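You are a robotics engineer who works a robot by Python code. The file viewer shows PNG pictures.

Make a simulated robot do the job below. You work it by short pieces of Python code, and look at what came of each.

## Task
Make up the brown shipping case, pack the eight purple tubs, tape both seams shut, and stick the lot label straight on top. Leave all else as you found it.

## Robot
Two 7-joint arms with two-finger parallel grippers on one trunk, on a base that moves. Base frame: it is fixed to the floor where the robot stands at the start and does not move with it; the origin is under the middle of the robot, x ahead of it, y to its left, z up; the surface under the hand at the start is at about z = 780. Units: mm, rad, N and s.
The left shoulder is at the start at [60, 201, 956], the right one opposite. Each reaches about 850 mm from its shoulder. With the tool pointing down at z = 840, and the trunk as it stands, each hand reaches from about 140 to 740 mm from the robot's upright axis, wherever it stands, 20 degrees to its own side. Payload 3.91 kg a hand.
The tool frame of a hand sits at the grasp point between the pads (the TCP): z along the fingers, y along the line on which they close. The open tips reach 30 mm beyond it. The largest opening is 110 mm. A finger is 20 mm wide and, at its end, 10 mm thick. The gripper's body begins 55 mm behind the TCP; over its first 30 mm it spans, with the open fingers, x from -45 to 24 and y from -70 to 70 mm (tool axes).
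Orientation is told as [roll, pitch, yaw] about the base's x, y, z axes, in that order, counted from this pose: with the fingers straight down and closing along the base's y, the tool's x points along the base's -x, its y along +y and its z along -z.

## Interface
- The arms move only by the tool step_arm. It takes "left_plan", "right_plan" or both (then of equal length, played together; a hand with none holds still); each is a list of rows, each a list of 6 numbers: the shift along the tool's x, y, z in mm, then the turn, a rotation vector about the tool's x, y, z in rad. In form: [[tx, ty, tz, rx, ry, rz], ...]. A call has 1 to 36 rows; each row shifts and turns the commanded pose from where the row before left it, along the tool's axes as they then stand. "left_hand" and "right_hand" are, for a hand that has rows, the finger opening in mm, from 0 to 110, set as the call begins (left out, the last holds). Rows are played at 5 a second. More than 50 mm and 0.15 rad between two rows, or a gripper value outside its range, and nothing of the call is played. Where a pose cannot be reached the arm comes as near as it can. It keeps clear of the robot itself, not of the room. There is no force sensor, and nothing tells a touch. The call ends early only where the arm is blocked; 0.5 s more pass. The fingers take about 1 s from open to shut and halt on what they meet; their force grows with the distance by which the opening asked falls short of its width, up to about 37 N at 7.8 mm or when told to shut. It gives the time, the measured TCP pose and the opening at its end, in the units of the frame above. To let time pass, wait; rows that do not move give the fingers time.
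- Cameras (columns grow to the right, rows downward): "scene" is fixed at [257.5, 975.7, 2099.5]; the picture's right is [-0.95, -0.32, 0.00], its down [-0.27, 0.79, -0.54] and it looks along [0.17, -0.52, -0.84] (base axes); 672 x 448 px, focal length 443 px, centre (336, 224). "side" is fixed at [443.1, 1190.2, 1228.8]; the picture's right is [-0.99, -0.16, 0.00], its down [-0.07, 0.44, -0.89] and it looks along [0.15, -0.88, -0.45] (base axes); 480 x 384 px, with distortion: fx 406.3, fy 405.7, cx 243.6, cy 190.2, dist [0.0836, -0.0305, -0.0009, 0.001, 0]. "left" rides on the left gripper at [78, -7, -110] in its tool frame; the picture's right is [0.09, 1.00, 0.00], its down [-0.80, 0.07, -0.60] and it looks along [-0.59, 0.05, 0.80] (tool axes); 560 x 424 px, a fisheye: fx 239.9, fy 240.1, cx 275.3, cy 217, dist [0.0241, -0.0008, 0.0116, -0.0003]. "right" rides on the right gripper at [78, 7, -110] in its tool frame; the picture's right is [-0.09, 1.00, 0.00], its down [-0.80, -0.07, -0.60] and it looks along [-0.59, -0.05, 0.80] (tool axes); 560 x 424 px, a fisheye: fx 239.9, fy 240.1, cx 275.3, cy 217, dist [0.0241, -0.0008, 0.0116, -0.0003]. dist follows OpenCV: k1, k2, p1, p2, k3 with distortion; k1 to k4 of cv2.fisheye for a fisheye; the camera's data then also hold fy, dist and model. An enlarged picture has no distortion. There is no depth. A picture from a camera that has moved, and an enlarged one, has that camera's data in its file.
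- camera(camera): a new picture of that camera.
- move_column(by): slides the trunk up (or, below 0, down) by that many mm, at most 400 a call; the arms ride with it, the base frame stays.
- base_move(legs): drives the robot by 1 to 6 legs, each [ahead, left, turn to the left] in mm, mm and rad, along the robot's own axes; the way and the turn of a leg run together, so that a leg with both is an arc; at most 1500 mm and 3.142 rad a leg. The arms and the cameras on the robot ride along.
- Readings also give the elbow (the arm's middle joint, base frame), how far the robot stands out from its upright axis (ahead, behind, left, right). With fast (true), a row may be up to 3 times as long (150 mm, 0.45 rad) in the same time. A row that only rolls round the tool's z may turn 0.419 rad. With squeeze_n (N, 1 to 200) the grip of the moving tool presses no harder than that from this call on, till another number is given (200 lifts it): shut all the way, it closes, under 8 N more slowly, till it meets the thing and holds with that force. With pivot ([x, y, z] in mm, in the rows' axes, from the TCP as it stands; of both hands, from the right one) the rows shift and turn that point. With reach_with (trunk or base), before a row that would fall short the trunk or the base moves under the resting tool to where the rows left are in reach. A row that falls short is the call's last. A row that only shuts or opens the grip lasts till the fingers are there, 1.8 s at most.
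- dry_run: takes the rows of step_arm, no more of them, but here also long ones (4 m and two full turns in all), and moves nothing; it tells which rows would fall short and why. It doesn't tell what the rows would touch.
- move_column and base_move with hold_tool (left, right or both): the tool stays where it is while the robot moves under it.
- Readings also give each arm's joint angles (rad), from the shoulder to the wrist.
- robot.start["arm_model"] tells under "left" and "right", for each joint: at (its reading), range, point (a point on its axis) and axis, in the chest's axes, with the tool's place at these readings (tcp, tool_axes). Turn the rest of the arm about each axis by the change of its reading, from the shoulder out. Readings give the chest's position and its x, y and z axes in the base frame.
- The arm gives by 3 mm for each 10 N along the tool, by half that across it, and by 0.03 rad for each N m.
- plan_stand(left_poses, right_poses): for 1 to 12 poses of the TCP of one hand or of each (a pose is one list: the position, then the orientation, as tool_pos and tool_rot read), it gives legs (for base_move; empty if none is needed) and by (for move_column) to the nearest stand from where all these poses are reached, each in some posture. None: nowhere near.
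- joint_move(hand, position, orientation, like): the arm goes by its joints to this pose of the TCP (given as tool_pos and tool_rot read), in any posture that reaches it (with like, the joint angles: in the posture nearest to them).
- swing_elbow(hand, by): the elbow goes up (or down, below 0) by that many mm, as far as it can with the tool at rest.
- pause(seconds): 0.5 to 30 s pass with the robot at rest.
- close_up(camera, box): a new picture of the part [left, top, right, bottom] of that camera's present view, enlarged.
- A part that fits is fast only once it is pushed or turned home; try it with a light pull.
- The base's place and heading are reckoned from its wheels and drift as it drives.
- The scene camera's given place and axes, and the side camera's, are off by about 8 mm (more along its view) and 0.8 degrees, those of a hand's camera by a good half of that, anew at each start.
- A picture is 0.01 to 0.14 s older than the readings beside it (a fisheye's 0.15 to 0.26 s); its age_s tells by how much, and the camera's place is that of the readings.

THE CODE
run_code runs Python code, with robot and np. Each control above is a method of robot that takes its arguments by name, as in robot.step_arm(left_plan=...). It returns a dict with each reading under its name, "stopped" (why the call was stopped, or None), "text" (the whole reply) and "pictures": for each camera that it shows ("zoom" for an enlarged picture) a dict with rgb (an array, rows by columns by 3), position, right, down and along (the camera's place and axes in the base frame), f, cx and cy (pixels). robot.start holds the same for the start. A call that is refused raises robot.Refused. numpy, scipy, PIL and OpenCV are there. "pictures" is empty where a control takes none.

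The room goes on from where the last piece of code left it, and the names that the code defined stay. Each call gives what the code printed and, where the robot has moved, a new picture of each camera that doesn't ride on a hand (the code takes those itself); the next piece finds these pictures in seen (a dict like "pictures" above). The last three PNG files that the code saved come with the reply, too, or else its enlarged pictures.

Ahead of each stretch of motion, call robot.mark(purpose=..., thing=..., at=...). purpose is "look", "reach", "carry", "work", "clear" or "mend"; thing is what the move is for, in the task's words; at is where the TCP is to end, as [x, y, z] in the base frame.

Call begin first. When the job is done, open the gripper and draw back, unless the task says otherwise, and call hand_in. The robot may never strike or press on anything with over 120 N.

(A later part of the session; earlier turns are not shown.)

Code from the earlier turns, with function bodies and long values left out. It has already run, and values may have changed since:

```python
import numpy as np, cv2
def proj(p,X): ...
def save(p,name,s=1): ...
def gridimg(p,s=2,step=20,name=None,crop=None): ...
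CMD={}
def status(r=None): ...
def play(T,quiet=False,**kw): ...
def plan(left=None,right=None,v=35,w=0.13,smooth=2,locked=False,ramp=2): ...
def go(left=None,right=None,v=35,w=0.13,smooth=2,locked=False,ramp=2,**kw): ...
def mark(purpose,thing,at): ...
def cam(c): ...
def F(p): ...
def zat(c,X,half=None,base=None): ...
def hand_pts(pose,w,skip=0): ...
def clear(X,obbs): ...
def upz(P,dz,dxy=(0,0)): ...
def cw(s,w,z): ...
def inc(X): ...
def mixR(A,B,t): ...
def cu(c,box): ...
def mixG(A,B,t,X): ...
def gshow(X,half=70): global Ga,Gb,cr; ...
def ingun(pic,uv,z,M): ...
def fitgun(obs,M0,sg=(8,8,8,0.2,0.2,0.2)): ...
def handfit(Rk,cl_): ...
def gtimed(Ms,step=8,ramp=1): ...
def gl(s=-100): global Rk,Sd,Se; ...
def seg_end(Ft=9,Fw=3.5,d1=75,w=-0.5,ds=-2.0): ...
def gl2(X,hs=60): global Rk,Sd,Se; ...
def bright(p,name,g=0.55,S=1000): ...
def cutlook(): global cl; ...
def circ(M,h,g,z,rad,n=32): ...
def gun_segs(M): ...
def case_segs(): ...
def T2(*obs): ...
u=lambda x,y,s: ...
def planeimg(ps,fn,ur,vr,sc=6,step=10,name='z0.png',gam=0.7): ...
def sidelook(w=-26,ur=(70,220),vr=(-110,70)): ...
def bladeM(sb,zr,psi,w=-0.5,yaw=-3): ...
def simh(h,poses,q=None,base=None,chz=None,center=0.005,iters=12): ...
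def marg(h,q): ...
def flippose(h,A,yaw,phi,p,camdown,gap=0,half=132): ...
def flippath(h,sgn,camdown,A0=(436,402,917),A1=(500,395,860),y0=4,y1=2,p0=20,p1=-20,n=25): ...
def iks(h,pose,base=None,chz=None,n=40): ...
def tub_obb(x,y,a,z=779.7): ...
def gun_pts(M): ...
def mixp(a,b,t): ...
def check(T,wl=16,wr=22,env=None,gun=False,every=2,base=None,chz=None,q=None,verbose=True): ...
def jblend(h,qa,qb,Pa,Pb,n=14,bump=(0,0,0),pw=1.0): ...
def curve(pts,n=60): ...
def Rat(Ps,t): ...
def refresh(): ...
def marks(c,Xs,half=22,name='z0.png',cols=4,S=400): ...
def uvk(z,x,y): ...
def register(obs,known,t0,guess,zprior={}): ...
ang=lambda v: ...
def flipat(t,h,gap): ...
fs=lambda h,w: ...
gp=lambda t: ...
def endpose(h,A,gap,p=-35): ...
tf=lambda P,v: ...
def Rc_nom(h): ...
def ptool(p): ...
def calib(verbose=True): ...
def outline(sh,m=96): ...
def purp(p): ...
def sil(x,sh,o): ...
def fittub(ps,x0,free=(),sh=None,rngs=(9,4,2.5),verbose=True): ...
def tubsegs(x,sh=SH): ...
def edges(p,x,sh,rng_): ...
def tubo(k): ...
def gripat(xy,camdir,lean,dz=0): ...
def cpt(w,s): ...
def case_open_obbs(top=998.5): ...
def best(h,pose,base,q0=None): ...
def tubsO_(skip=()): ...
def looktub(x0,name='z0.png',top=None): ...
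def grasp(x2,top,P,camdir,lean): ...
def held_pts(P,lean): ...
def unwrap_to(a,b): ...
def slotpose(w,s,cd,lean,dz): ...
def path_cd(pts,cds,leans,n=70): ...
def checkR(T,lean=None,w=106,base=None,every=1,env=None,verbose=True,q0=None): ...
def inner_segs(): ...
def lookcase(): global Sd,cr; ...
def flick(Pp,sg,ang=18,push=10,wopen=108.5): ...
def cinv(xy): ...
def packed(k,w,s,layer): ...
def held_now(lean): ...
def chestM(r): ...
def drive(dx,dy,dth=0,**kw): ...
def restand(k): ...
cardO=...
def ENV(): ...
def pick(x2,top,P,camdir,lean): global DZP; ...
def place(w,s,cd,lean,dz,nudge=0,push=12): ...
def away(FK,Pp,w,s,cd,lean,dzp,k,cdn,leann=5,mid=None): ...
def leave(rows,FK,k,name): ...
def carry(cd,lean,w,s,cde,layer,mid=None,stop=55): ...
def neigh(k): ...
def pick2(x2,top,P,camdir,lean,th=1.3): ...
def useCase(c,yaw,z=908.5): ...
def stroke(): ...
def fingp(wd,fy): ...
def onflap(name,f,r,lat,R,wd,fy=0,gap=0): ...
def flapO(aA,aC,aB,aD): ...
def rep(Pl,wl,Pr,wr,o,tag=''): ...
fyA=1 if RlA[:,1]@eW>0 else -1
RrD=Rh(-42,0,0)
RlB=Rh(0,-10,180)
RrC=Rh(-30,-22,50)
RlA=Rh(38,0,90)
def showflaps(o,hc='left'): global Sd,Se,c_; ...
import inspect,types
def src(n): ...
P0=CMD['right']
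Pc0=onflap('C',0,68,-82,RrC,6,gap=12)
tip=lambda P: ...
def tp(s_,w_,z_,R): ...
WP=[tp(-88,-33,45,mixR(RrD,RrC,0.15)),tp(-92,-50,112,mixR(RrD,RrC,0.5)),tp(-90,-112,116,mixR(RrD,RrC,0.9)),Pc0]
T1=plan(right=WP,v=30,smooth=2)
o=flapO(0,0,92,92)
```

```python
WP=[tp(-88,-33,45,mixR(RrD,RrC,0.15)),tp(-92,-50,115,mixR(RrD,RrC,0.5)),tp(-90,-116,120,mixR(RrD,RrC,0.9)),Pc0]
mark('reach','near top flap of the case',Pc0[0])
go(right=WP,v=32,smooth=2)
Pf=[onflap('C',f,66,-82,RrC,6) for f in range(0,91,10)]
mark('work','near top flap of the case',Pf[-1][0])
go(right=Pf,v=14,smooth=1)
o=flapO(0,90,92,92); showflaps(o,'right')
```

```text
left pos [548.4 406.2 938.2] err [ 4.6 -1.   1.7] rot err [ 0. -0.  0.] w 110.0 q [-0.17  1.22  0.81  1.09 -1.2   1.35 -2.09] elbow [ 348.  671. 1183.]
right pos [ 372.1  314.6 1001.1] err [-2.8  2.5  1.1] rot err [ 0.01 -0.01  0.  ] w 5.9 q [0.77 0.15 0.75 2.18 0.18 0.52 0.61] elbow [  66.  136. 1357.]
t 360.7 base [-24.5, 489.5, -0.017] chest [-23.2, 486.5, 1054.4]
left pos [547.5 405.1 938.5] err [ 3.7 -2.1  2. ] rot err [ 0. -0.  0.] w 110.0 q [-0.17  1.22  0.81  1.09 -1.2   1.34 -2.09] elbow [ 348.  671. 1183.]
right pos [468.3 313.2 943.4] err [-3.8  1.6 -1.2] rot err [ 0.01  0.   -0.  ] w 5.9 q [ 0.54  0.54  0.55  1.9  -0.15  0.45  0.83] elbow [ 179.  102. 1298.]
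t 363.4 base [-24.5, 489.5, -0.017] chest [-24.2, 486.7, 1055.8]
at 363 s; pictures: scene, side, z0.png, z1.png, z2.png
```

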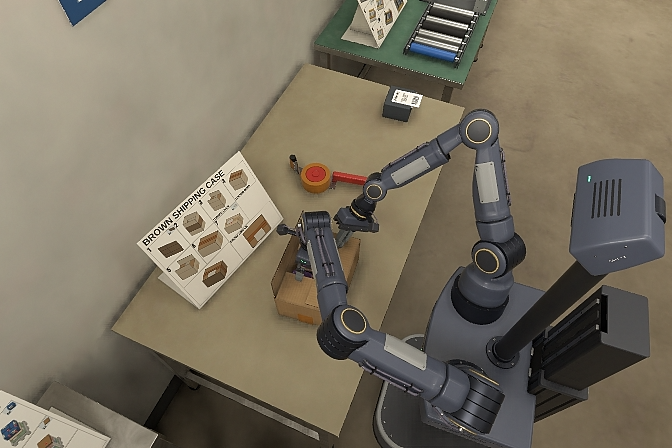

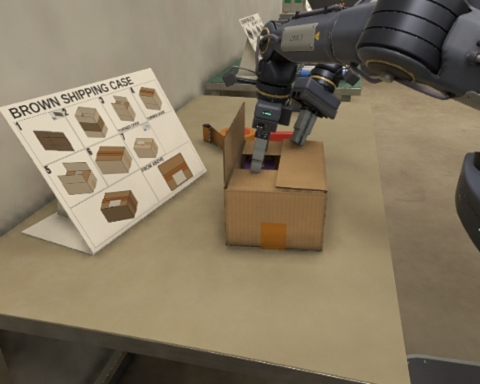

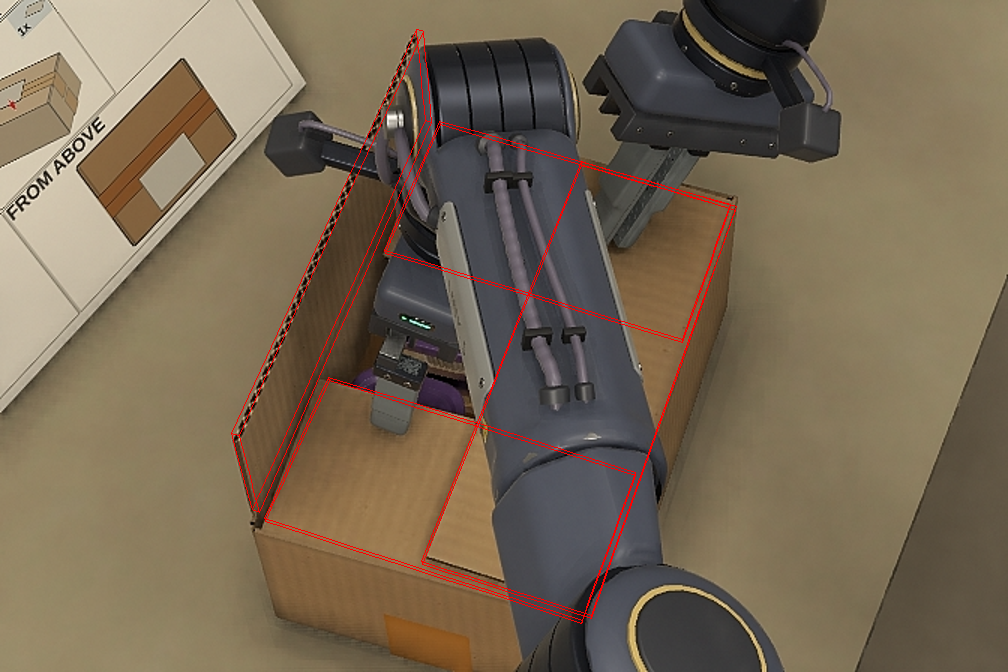

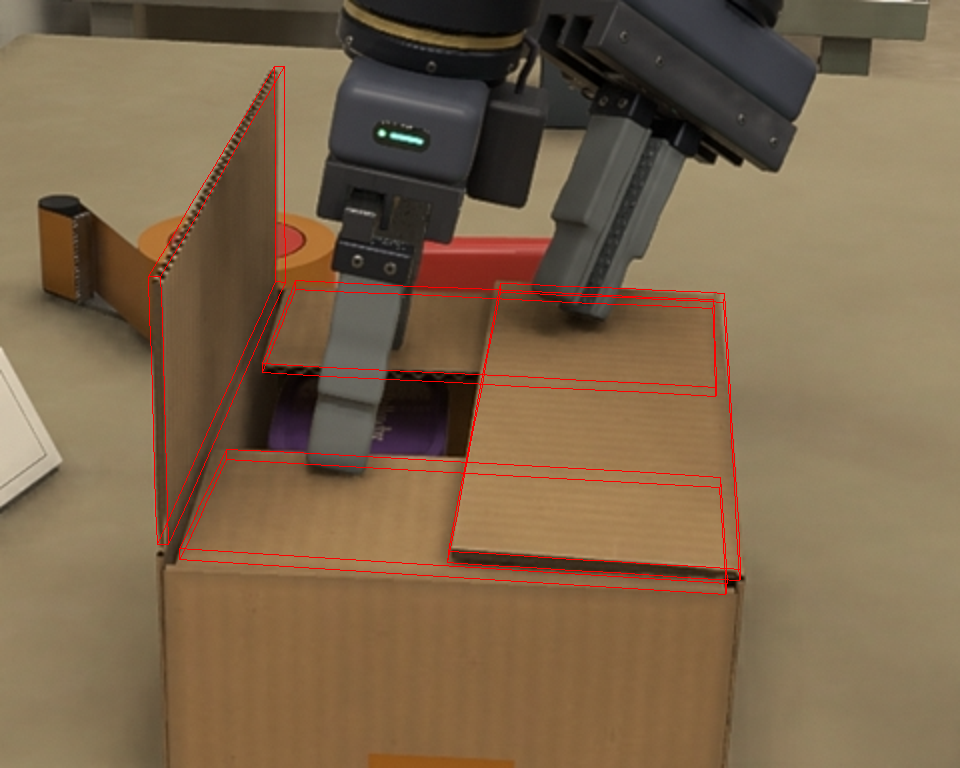

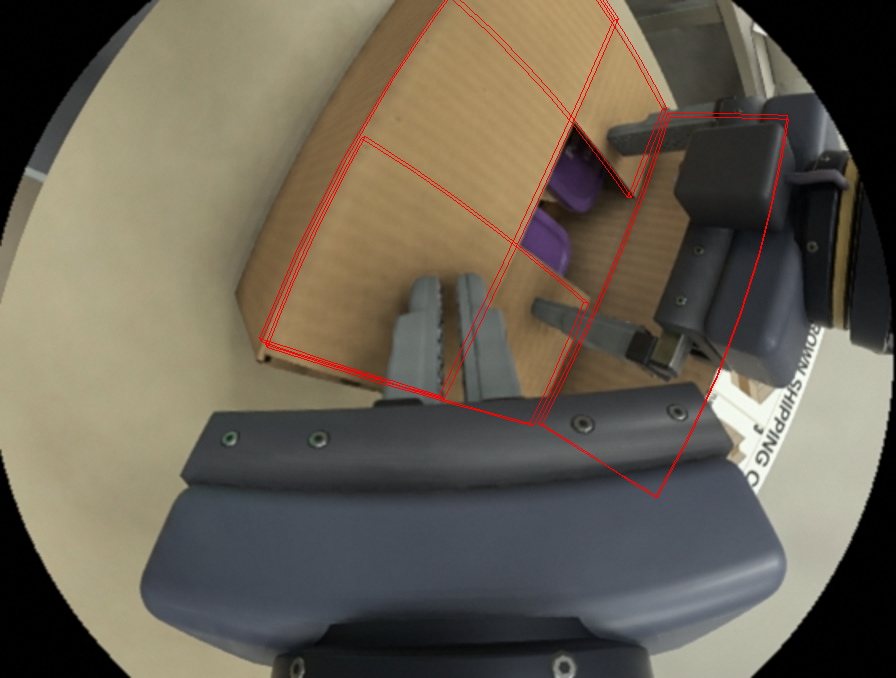

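```python
print(np.round(RlB,2),np.round(RlA,2),fyA)
Pa0=onflap('A',0,62,62,RlA,50,fyA,gap=14); print(tip(CMD['left']).round(),tip(Pa0).round())
WP=[tp(8,41,50,RlB),tp(35,40,112,mixR(RlB,RlA,0.35)),tp(66,70,122,mixR(RlB,RlA,0.95)),tp(68,80,104,RlA),Pa0]
T1=plan(left=WP,v=30,smooth=2)
o=flapO(0,90,92,92)
n=len(T1['left'])
for i,P_ in enumerate(T1['left']):
    wd=max(50,110-max(0,i-3)*22)
    print(tip(P_).round(),wd,end=' '); rep(P_,wd,CMD['right'],6,o)
O_=check(T1,50,6,env=[v for v in o.values()]+cardO if isinstance(cardO,list) else [cardO],every=2)
Pf=[]
for f in (0,15,30,45,60,75,90):
    P_=onflap('A',f,60,62,RlA,50,fyA); Pf.append(P_); print(f,tip(P_).round(),end=' '); rep(P_,50,CMD['right'],6,flapO(f,90,92,92))
    print('   flap A to right hand',round(clear(hand_pts(CMD['right'],6),[flapO(f,90,92,92)['An']])))
O_=check({'left':Pf},50,6,env=cardO if isinstance(cardO,list) else [cardO],every=1,q={'left':O_['left'][-1][0]})
```

```text
[[ 0.98 -0.01  0.17]
 [-0.01 -1.   -0.  ]
 [ 0.17  0.   -0.98]] [[ 0.    1.   -0.  ]
 [ 0.79 -0.01 -0.62]
 [-0.62 -0.   -0.79]] 1
[-0. 42. -1.] [62. 83. 62.]
[ 1. 42.  9.] 110  L {'body': 34, 'An': 39, 'Cn': 32, 'Bn': 10, 'Dn': 10} R {'body': 30, 'An': 90, 'Cn': 0, 'Bn': 112, 'Dn': 5} hands 24
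[ 5. 41. 29.] 110  L {'body': 53, 'An': 39, 'Cn': 38, 'Bn': 29, 'Dn': 30} R {'body': 30, 'An': 90, 'Cn': 0, 'Bn': 112, 'Dn': 5} hands 30
[12. 41. 55.] 110  L {'body': 77, 'An': 34, 'Cn': 53, 'Bn': 53, 'Dn': 59} R {'body': 30, 'An': 90, 'Cn': 0, 'Bn': 112, 'Dn': 5} hands 48
[19. 40. 74.] 110  L {'body': 94, 'An': 27, 'Cn': 66, 'Bn': 69, 'Dn': 81} R {'body': 30, 'An': 90, 'Cn': 0, 'Bn': 112, 'Dn': 5} hands 68
[25. 40. 87.] 88  L {'body': 106, 'An': 24, 'Cn': 78, 'Bn': 82, 'Dn': 97} R {'body': 30, 'An': 90, 'Cn': 0, 'Bn': 112, 'Dn': 5} hands 85
[30. 41. 95.] 66  L {'body': 114, 'An': 24, 'Cn': 86, 'Bn': 90, 'Dn': 108} R {'body': 30, 'An': 90, 'Cn': 0, 'Bn': 112, 'Dn': 5} hands 99
[ 34.  43. 102.] 50  L {'body': 121, 'An': 26, 'Cn': 95, 'Bn': 97, 'Dn': 119} R {'body': 30, 'An': 90, 'Cn': 0, 'Bn': 112, 'Dn': 5} hands 111
[ 39.  45. 107.] 50  L {'body': 125, 'An': 26, 'Cn': 100, 'Bn': 101, 'Dn': 127} R {'body': 30, 'An': 90, 'Cn': 0, 'Bn': 112, 'Dn': 5} hands 119
[ 43.  47. 111.] 50  L {'body': 128, 'An': 26, 'Cn': 103, 'Bn': 104, 'Dn': 134} R {'body': 30, 'An': 90, 'Cn': 0, 'Bn': 112, 'Dn': 5} hands 128
[ 47.  50. 115.] 50  L {'body': 132, 'An': 27, 'Cn': 106, 'Bn': 107, 'Dn': 140} R {'body': 30, 'An': 90, 'Cn': 0, 'Bn': 112, 'Dn': 5} hands 136
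[ 51.  54. 117.] 50  L {'body': 133, 'An': 27, 'Cn': 107, 'Bn': 109, 'Dn': 145} R {'body': 30, 'An': 90, 'Cn': 0, 'Bn': 112, 'Dn': 5} hands 142
[ 55.  58. 117.] 50  L {'body': 134, 'An': 26, 'Cn': 109, 'Bn': 110, 'Dn': 149} R {'body': 30, 'An': 90, 'Cn': 0, 'Bn': 112, 'Dn': 5} hands 144
[ 58.  62. 118.] 50  L {'body': 135, 'An': 25, 'Cn': 110, 'Bn': 111, 'Dn': 153} R {'body': 30, 'An': 90, 'Cn': 0, 'Bn': 112, 'Dn': 5} hands 146
[ 62.  67. 117.] 50  L {'body': 135, 'An': 23, 'Cn': 111, 'Bn': 111, 'Dn': 157} R {'body': 30, 'An': 90, 'Cn': 0, 'Bn': 112, 'Dn': 5} hands 148
[ 66.  73. 115.] 50  L {'body': 134, 'An': 19, 'Cn': 111, 'Bn': 110, 'Dn': 159} R {'body': 30, 'An': 90, 'Cn': 0, 'Bn': 112, 'Dn': 5} hands 150
[66. 81. 91.] 50  L {'body': 111, 'An': 11, 'Cn': 93, 'Bn': 87, 'Dn': 141} R {'body': 30, 'An': 90, 'Cn': 0, 'Bn': 112, 'Dn': 5} hands 154
[63. 83. 72.] 50  L {'body': 92, 'An': 13, 'Cn': 78, 'Bn': 68, 'Dn': 126} R {'body': 30, 'An': 90, 'Cn': 0, 'Bn': 112, 'Dn': 5} hands 153
[62. 83. 62.] 50  L {'body': 82, 'An': 14, 'Cn': 71, 'Bn': 58, 'Dn': 119} R {'body': 30, 'An': 90, 'Cn': 0, 'Bn': 112, 'Dn': 5} hands 149
0 L env 12 R env -0 arms 71 hands 31 armenv 29 56 l [-0.17  1.21  0.81  1.09 -1.19  1.35 -2.09]
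2 L env 37 R env -0 arms 94 hands 52 armenv 54 56 l [-0.17  1.14  0.84  1.04 -1.1   1.44 -2.07]
4 L env 30 R env -0 arms 127 hands 93 armenv 76 56 l [-0.14  1.1   0.86  0.96 -0.97  1.5  -1.95]
6 L env 26 R env -0 arms 153 hands 111 armenv 84 56 l [-0.1   1.09  0.87  0.91 -0.86  1.52 -1.8 ]
8 L env 26 R env -0 arms 176 hands 128 armenv 87 56 l [-0.05  1.07  0.88  0.89 -0.75  1.5  -1.64]
10 L env 27 R env -0 arms 195 hands 142 armenv 86 56 l [ 0.01  1.06  0.88  0.9  -0.65  1.46 -1.47]
12 L env 25 R env -0 arms 212 hands 146 armenv 80 56 l [ 0.08  1.04  0.89  0.93 -0.56  1.38 -1.3 ]
14 L env 19 R env -0 arms 227 hands 150 armenv 70 56 l [ 0.15  1.03  0.88  0.98 -0.48  1.27 -1.14]
16 L env 13 R env -0 arms 219 hands 153 armenv 25 56 l [ 0.19  1.09  0.86  1.01 -0.47  1.17 -1.12]
17 L env 14 R env -0 arms 216 hands 149 armenv 15 56 l [ 0.19  1.1   0.85  1.02 -0.48  1.15 -1.13]
0 [62. 69. 60.]  L {'body': 80, 'An': 0, 'Cn': 60, 'Bn': 56, 'Dn': 118} R {'body': 30, 'An': 90, 'Cn': 0, 'Bn': 112, 'Dn': 5} hands 142
   flap A to right hand 90
15 [62. 55. 61.]  L {'body': 80, 'An': 0, 'Cn': 54, 'Bn': 56, 'Dn': 118} R {'body': 30, 'An': 68, 'Cn': 0, 'Bn': 112, 'Dn': 5} hands 137
   flap A to right hand 68
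30 [62. 40. 58.]  L {'body': 77, 'An': 0, 'Cn': 48, 'Bn': 53, 'Dn': 117} R {'body': 30, 'An': 53, 'Cn': 0, 'Bn': 112, 'Dn': 5} hands 132
   flap A to right hand 53
45 [62. 26. 51.]  L {'body': 71, 'An': 0, 'Cn': 41, 'Bn': 47, 'Dn': 113} R {'body': 30, 'An': 45, 'Cn': 0, 'Bn': 112, 'Dn': 5} hands 128
   flap A to right hand 45
60 [62. 14. 40.]  L {'body': 60, 'An': 0, 'Cn': 30, 'Bn': 36, 'Dn': 107} R {'body': 30, 'An': 25, 'Cn': 0, 'Bn': 112, 'Dn': 5} hands 125
   flap A to right hand 25
75 [62.  5. 26.]  L {'body': 46, 'An': 0, 'Cn': 16, 'Bn': 22, 'Dn': 102} R {'body': 30, 'An': 13, 'Cn': 0, 'Bn': 112, 'Dn': 5} hands 123
   flap A to right hand 13
90 [62.  0. 10.]  L {'body': 30, 'An': 0, 'Cn': 0, 'Bn': 6, 'Dn': 97} R {'body': 30, 'An': 17, 'Cn': 0, 'Bn': 112, 'Dn': 5} hands 122
   flap A to right hand 17
0 L env 237 R env 277 arms 209 hands 142 armenv 283 305 l [ 0.22  1.07  0.85  1.1  -0.47  1.1  -1.11]
1 L env 249 R env 277 arms 204 hands 137 armenv 295 305 l [ 0.24  1.04  0.85  1.18 -0.46  1.06 -1.09]
2 L env 260 R env 277 arms 198 hands 132 armenv 306 305 l [ 0.26  1.01  0.85  1.26 -0.46  1.02 -1.07]
3 L env 268 R env 277 arms 192 hands 128 armenv 314 305 l [ 0.28  0.99  0.85  1.34 -0.46  0.97 -1.06]
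4 L env 273 R env 277 arms 187 hands 125 armenv 319 305 l [ 0.3   0.98  0.84  1.4  -0.46  0.92 -1.05]
5 L env 274 R env 277 arms 184 hands 123 armenv 319 305 l [ 0.32  0.98  0.83  1.45 -0.47  0.88 -1.05]
6 L env 270 R env 277 arms 183 hands 122 armenv 316 305 l [ 0.33  1.    0.82  1.48 -0.48  0.83 -1.06]
at 363 s; pictures: none, as the robot has not moved
```

```python
mark('reach','far top flap of the case',Pa0[0])
T1=plan(left=WP,v=34,w=0.145,smooth=2); print(len(T1['left']))
play(T1,left_hand=50)
o=flapO(0,90,92,92); showflaps(o,'left')
```

```text
17
left pos [593.1 485.1 991.7] err [ 2.4 -2.5 -1.4] rot err [ 0. -0. -0.] w 49.4 q [ 0.22  1.13  0.95  1.03 -0.58  1.17 -1.08] elbow [ 340.  795. 1164.]
right pos [468.8 313.2 943.2] err [-3.3  1.6 -1.4] rot err [ 0. -0. -0.] w 5.9 q [ 0.54  0.54  0.55  1.9  -0.15  0.45  0.83] elbow [ 177.   99. 1300.]
t 367.7 base [-24.5, 489.5, -0.017] chest [-23.5, 487.5, 1055.1]
at 368 s; pictures: scene, side, z0.png, z1.png, z2.png
```

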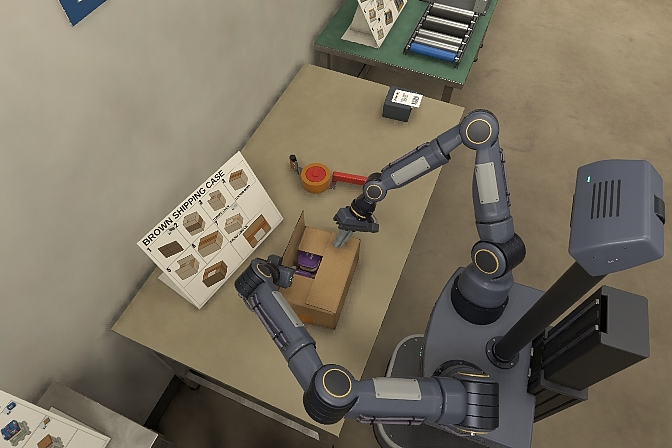

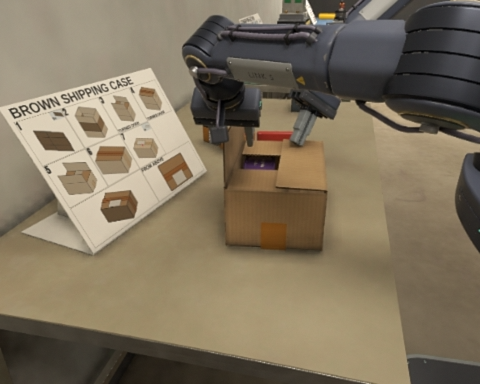

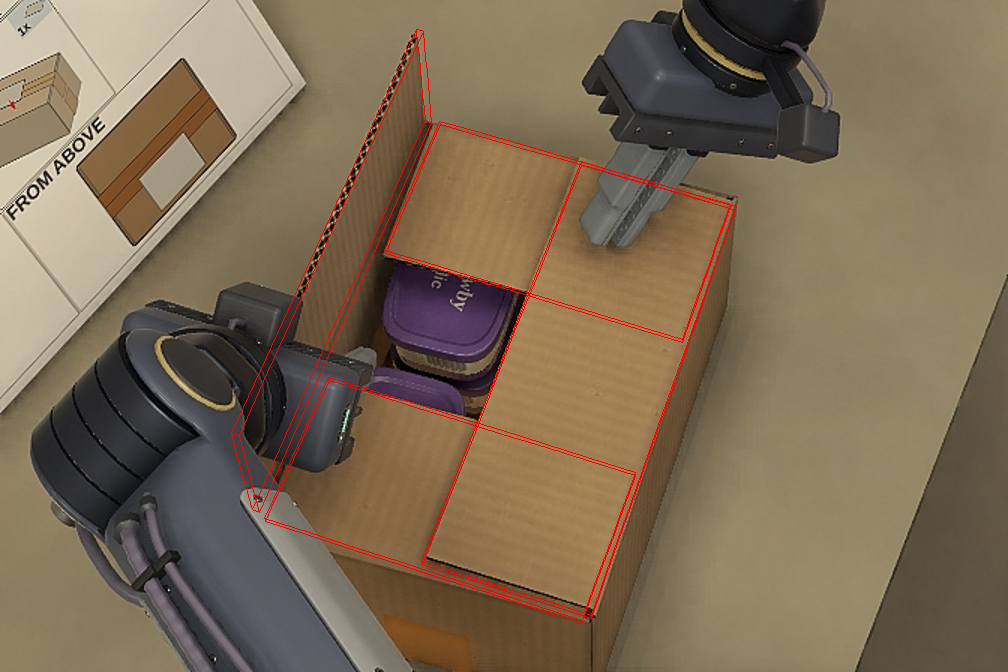

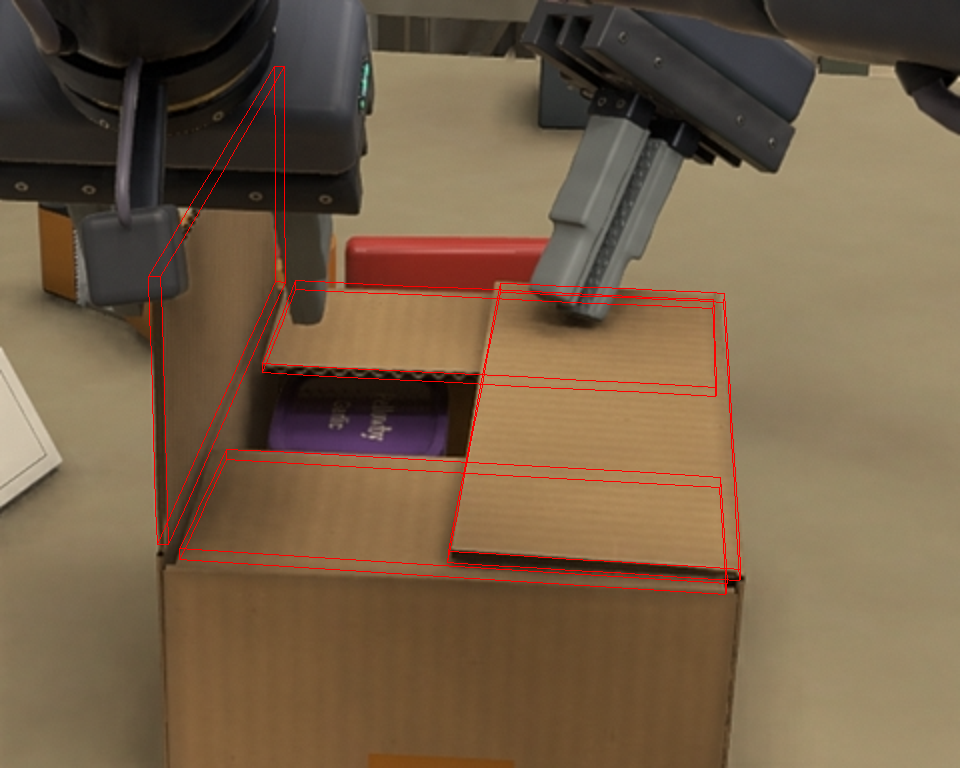

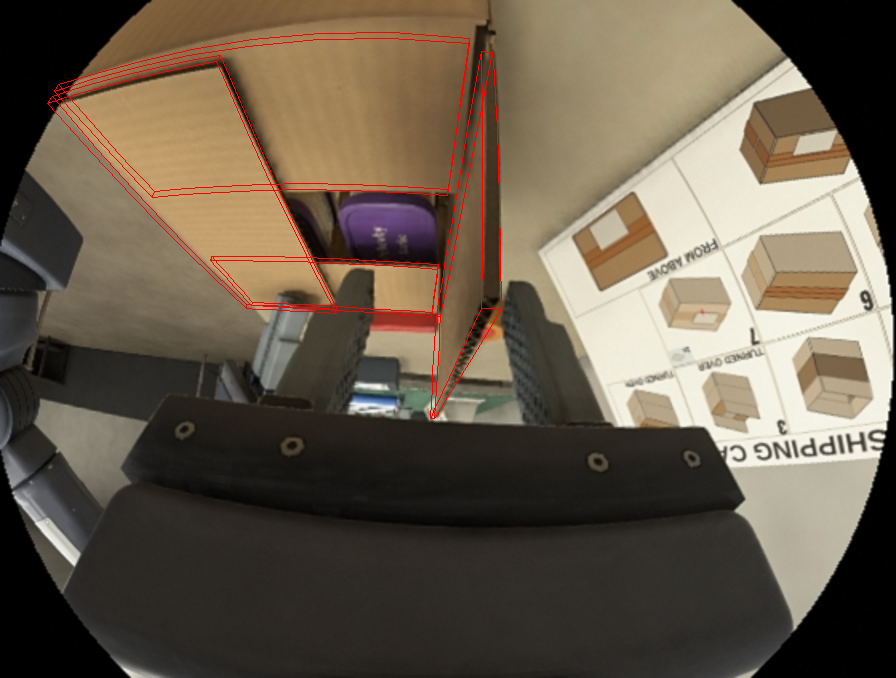

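```python
Pf=[onflap('A',f,60,62,RlA,50,fyA) for f in range(0,91,10)]; Pf[-1]=upz(Pf[-1],-1.0,(-2,1))
mark('work','far top flap of the case',Pf[-1][0])
go(left=Pf,v=13,smooth=1)
o=flapO(90,90,92,92); showflaps(o,'left')
```

```text
left pos [508.1 486.5 942.3] err [ 2.2 -2.5  2.2] rot err [ 0.   -0.01  0.01] w 50.0 q [ 0.39  1.03  0.94  1.5  -0.63  0.86 -0.95] elbow [ 312.  848. 1182.]
right pos [469.6 312.  943. ] err [-2.5  0.4 -1.6] rot err [ 0.01 -0.   -0.01] w 5.9 q [ 0.54  0.54  0.55  1.9  -0.16  0.44  0.83] elbow [ 176.   98. 1299.]
t 370.3 base [-24.6, 489.5, -0.017] chest [-23.4, 488.3, 1055.9]
at 370 s; pictures: scene, side, z0.png, z1.png, z2.png
```

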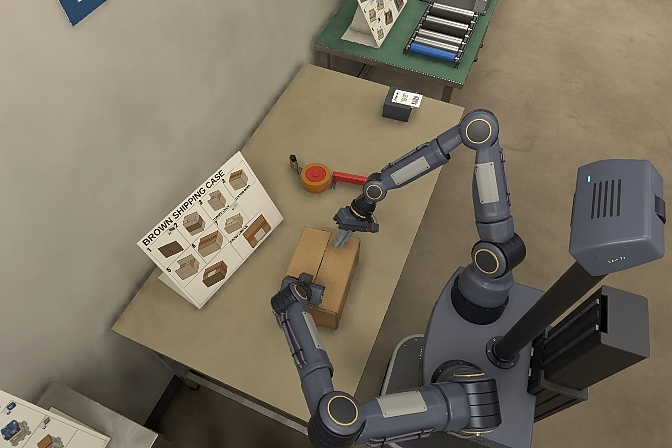

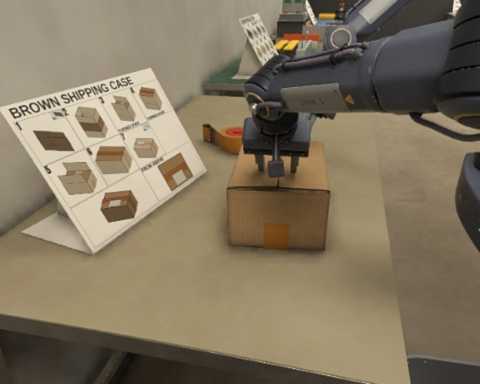

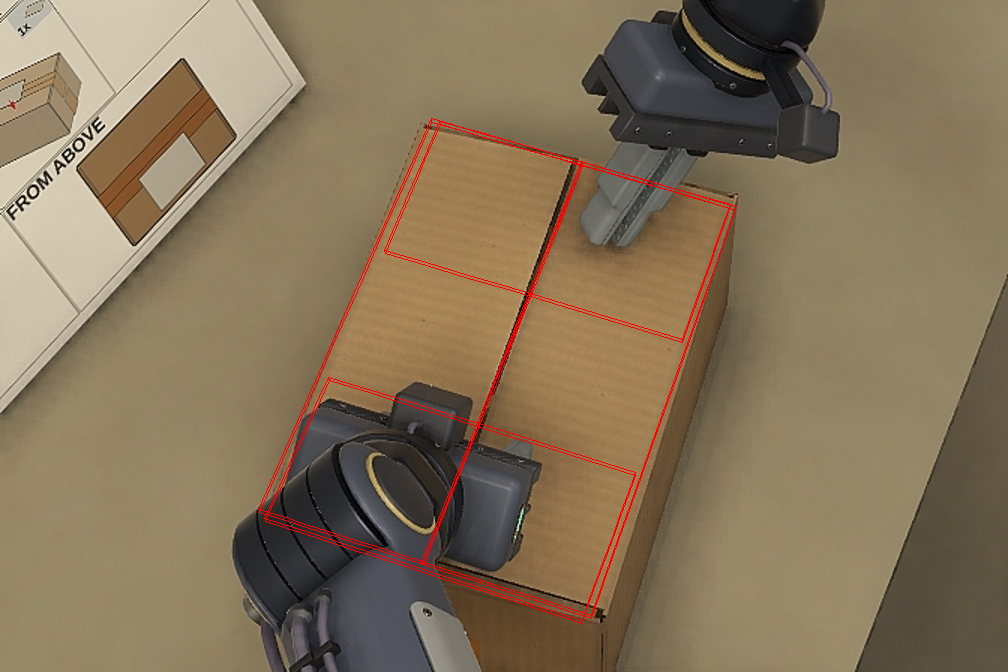

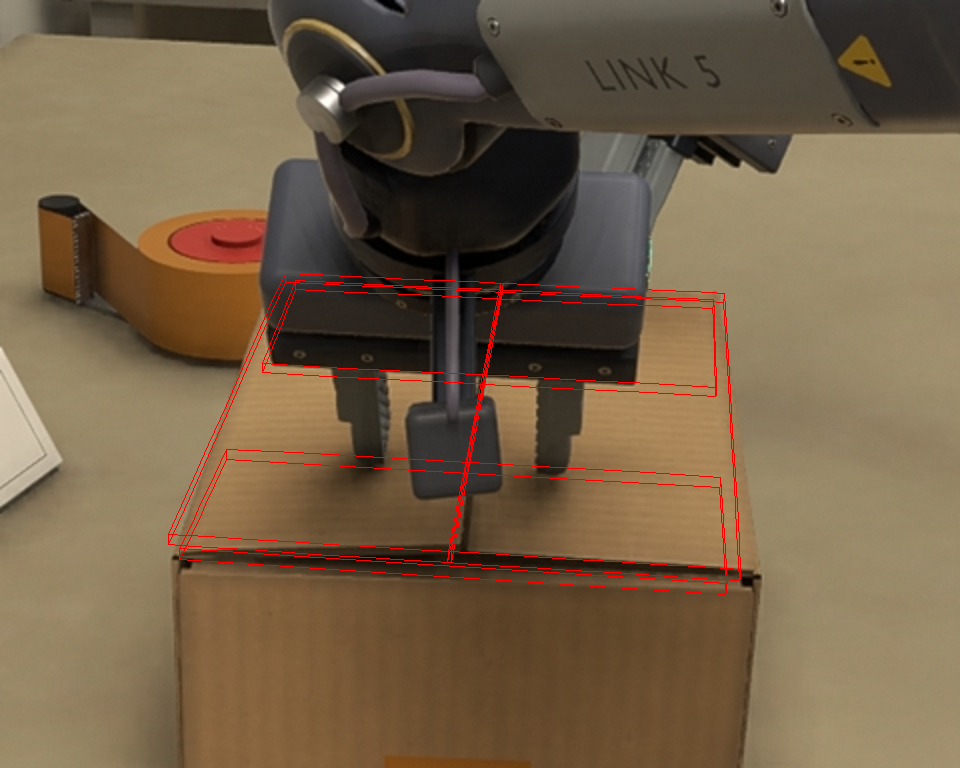

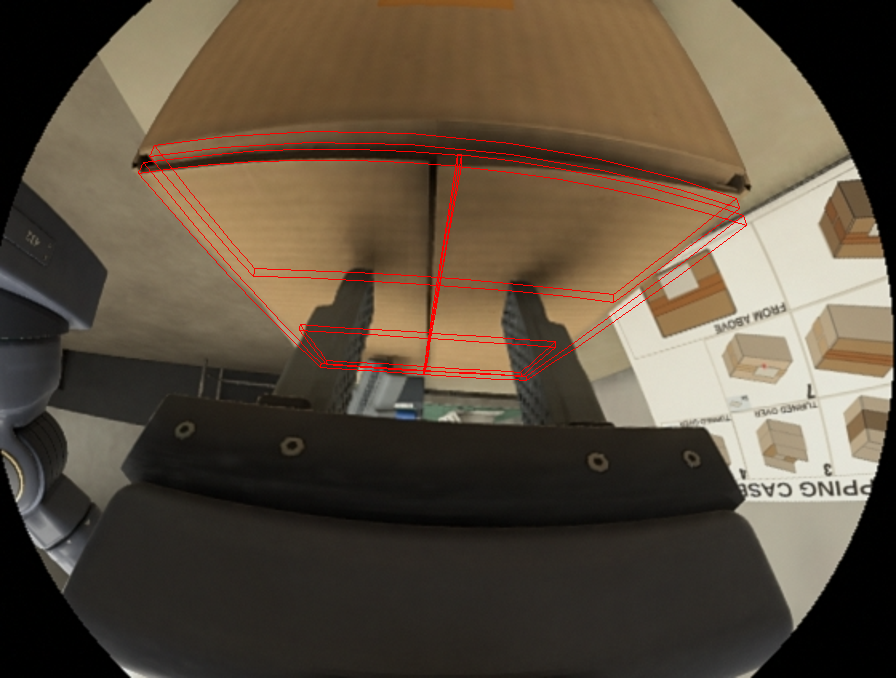

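```python
Z1=zat('side',cw(128,-5,2),half=14); Z2=zat('scene',cw(-110,0,4),half=20); 
c=cam('left'); uu,vv=proj(F(c),cw(126,-5,3)); Z3=cu('left',[uu-45,vv-30,uu+45,vv+60]); Z3['cam']='left'
gridimg(Z1,2,20,'z0.png'); gridimg(Z2,1.5,20,'z1.png'); gridimg(Z3,2,20,'z2.png')
```

```text
at 370 s; pictures: z0.png, z1.png, z2.png
```

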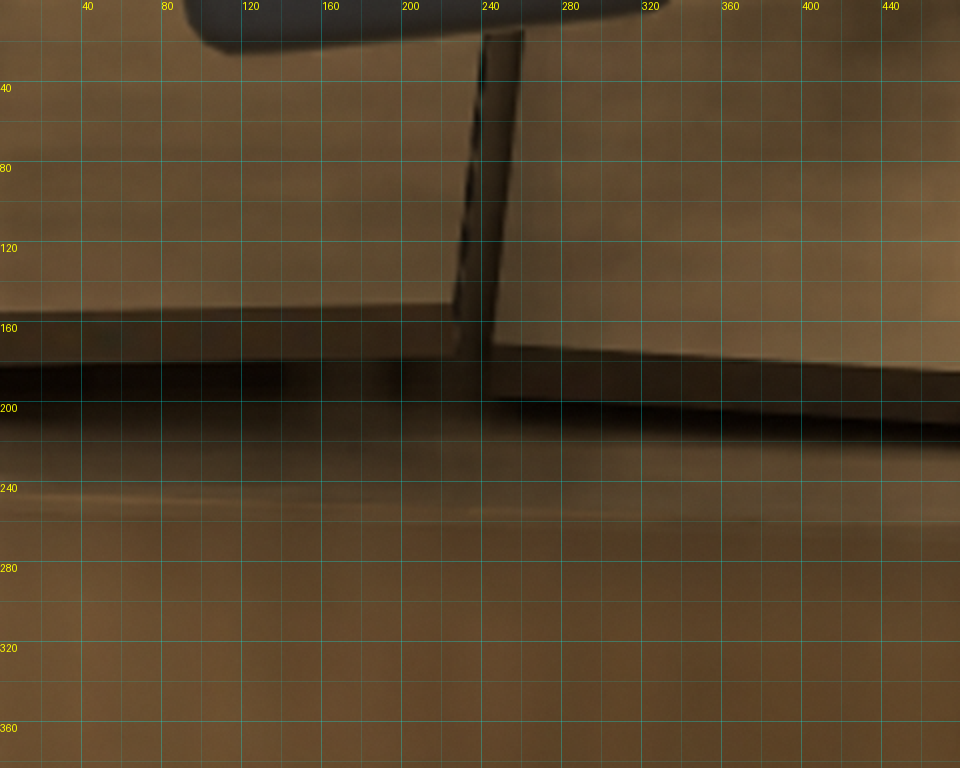

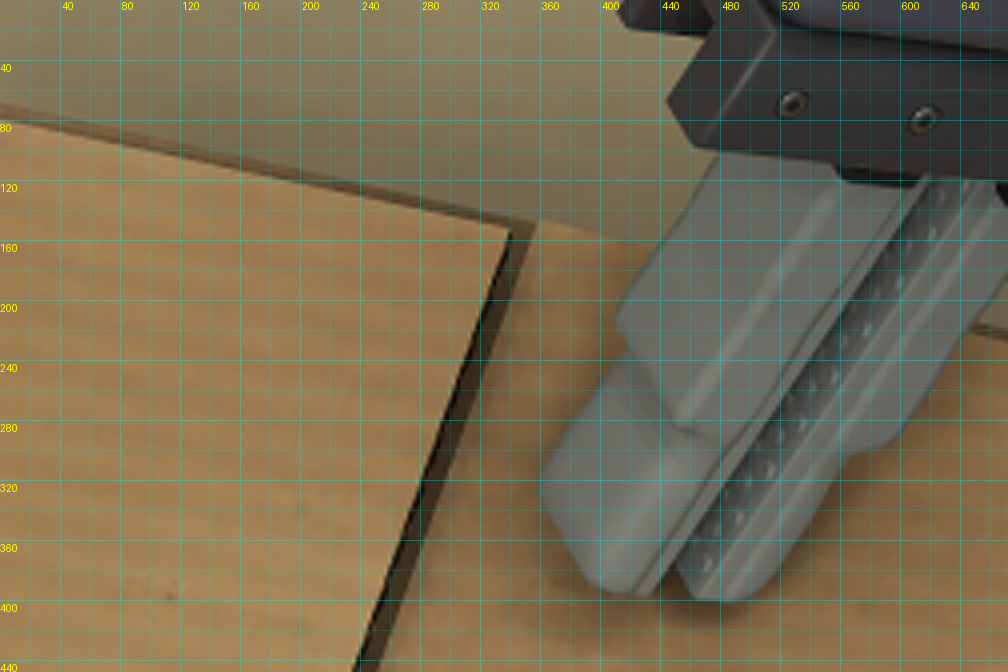

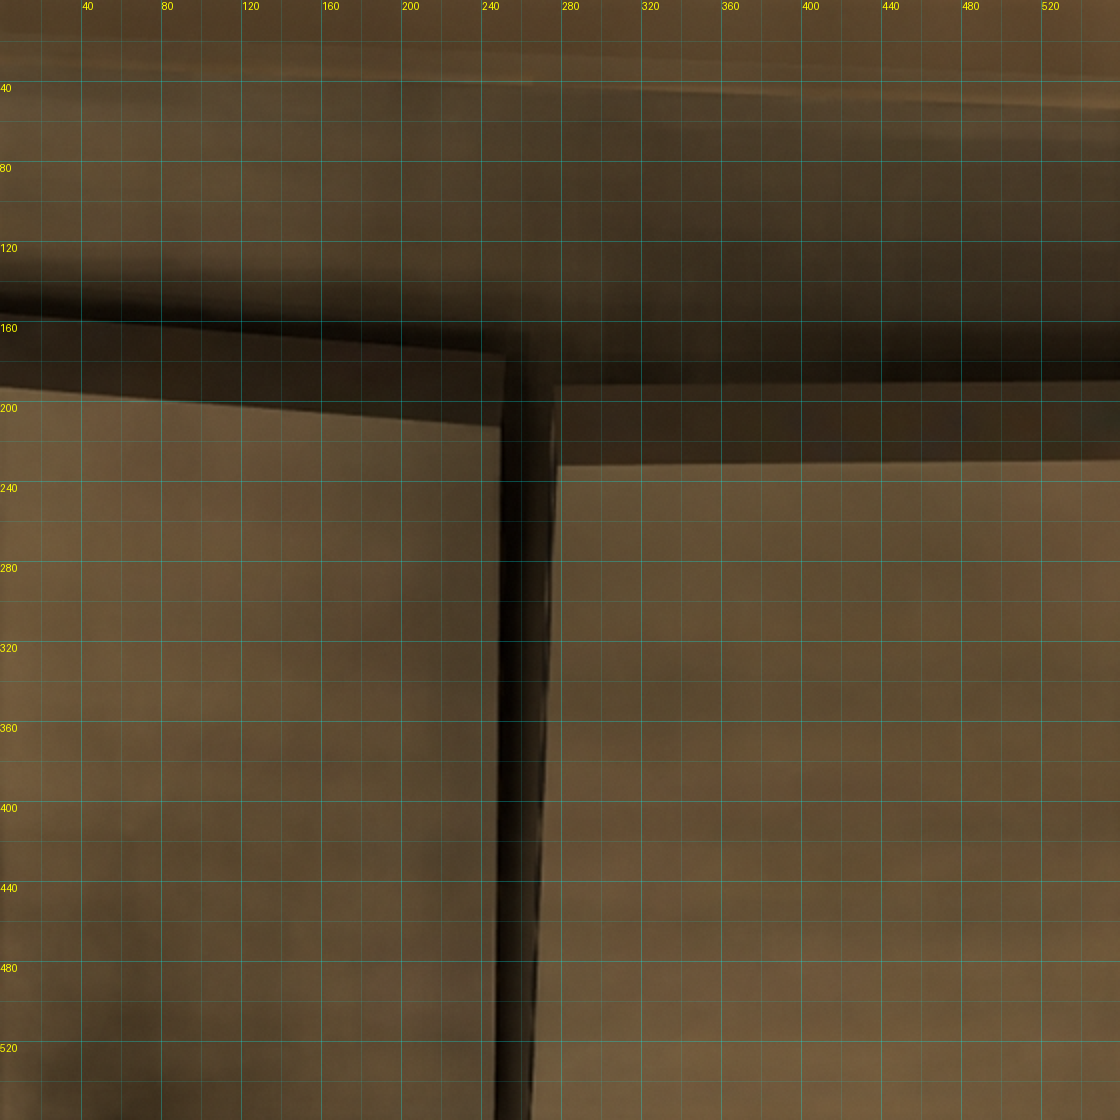

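```python
Pn=upz(CMD['left'],-6.0,(-3,0)); mark('work','top flaps of the case',Pn[0])
go(left=[Pn],v=5)
Z1=zat('side',cw(128,-5,2),half=14); gridimg(Z1,2,20,'z0.png')
c=cam('left'); save(c,'z1.png',1.6)
Z2=zat('scene',cw(0,0,0),half=62); gridimg(Z2,2,20,'z2.png')
```

```text
left pos [507.6 488.1 939.9] err [ 4.7 -0.9  5.8] rot err [-0.   -0.01  0.01] w 50.0 q [ 0.39  1.04  0.93  1.51 -0.63  0.85 -0.96] elbow [ 311.  847. 1177.]
right pos [469.9 312.  942.5] err [-2.2  0.4 -2.1] rot err [ 0.01 -0.   -0.01] w 5.9 q [ 0.54  0.54  0.55  1.9  -0.16  0.44  0.83] elbow [ 176.   98. 1299.]
t 371.0 base [-24.5, 489.5, -0.017] chest [-23.3, 488.2, 1056.0]
at 371 s; pictures: scene, side, z0.png, z1.png, z2.png
```

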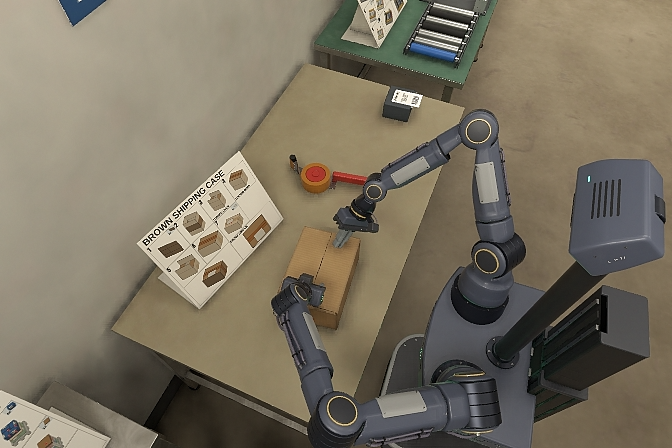

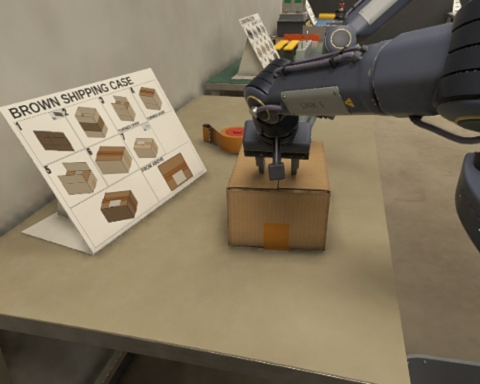

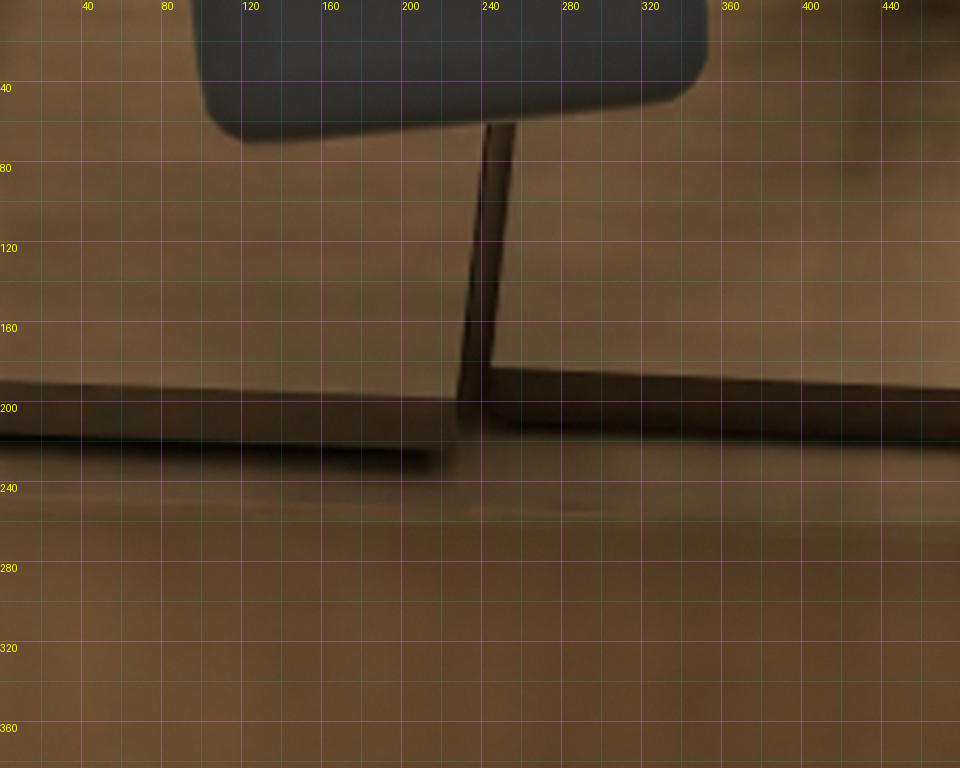

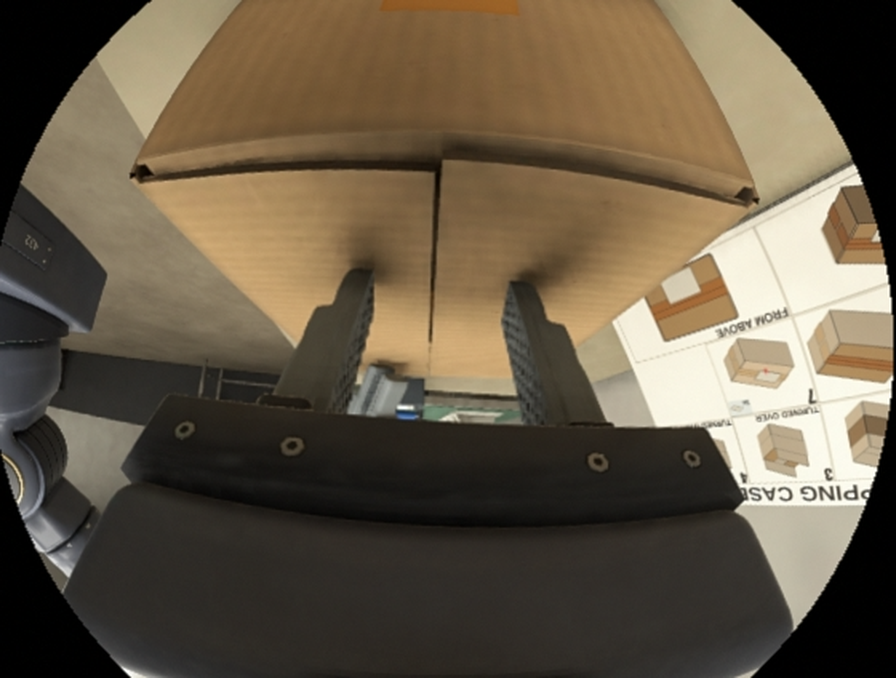

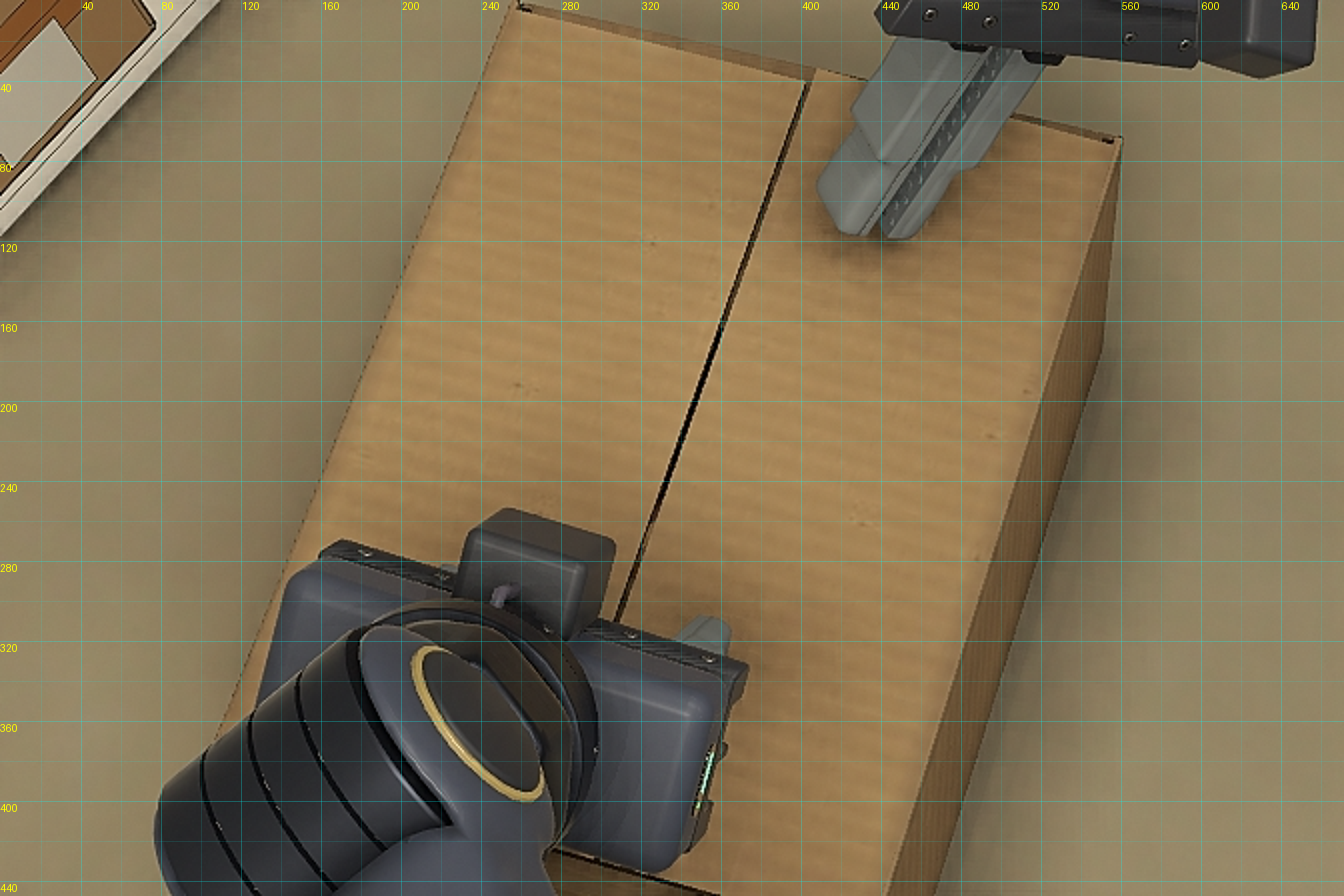

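```python
Xs=[cw(128,-5,3),cw(130,88,0),cw(130,-96,0),cw(-128,3,3),cw(-130,95,0),cw(-130,-90,0)]
Zs=marks('scene',Xs,half=12,name='z0.png',cols=3,S=300)
Ze=marks('side',Xs[:3],half=14,name='z1.png',cols=3,S=330)
Zl=marks('left',Xs[:3],half=25,name='z2.png',cols=3,S=400)
```

```text
scene 0 pred 224 154
scene 1 pred 221 147
scene 2 pred 224 151
scene 3 pred 226 154
scene 4 pred 226 145
scene 5 pred 220 145
side 0 pred 205 161
side 1 pred 200 165
side 2 pred 206 165
left 0 pred 202 212
left 1 pred 174 216
left 2 pred 228 221
at 371 s; pictures: z0.png, z1.png, z2.png
```

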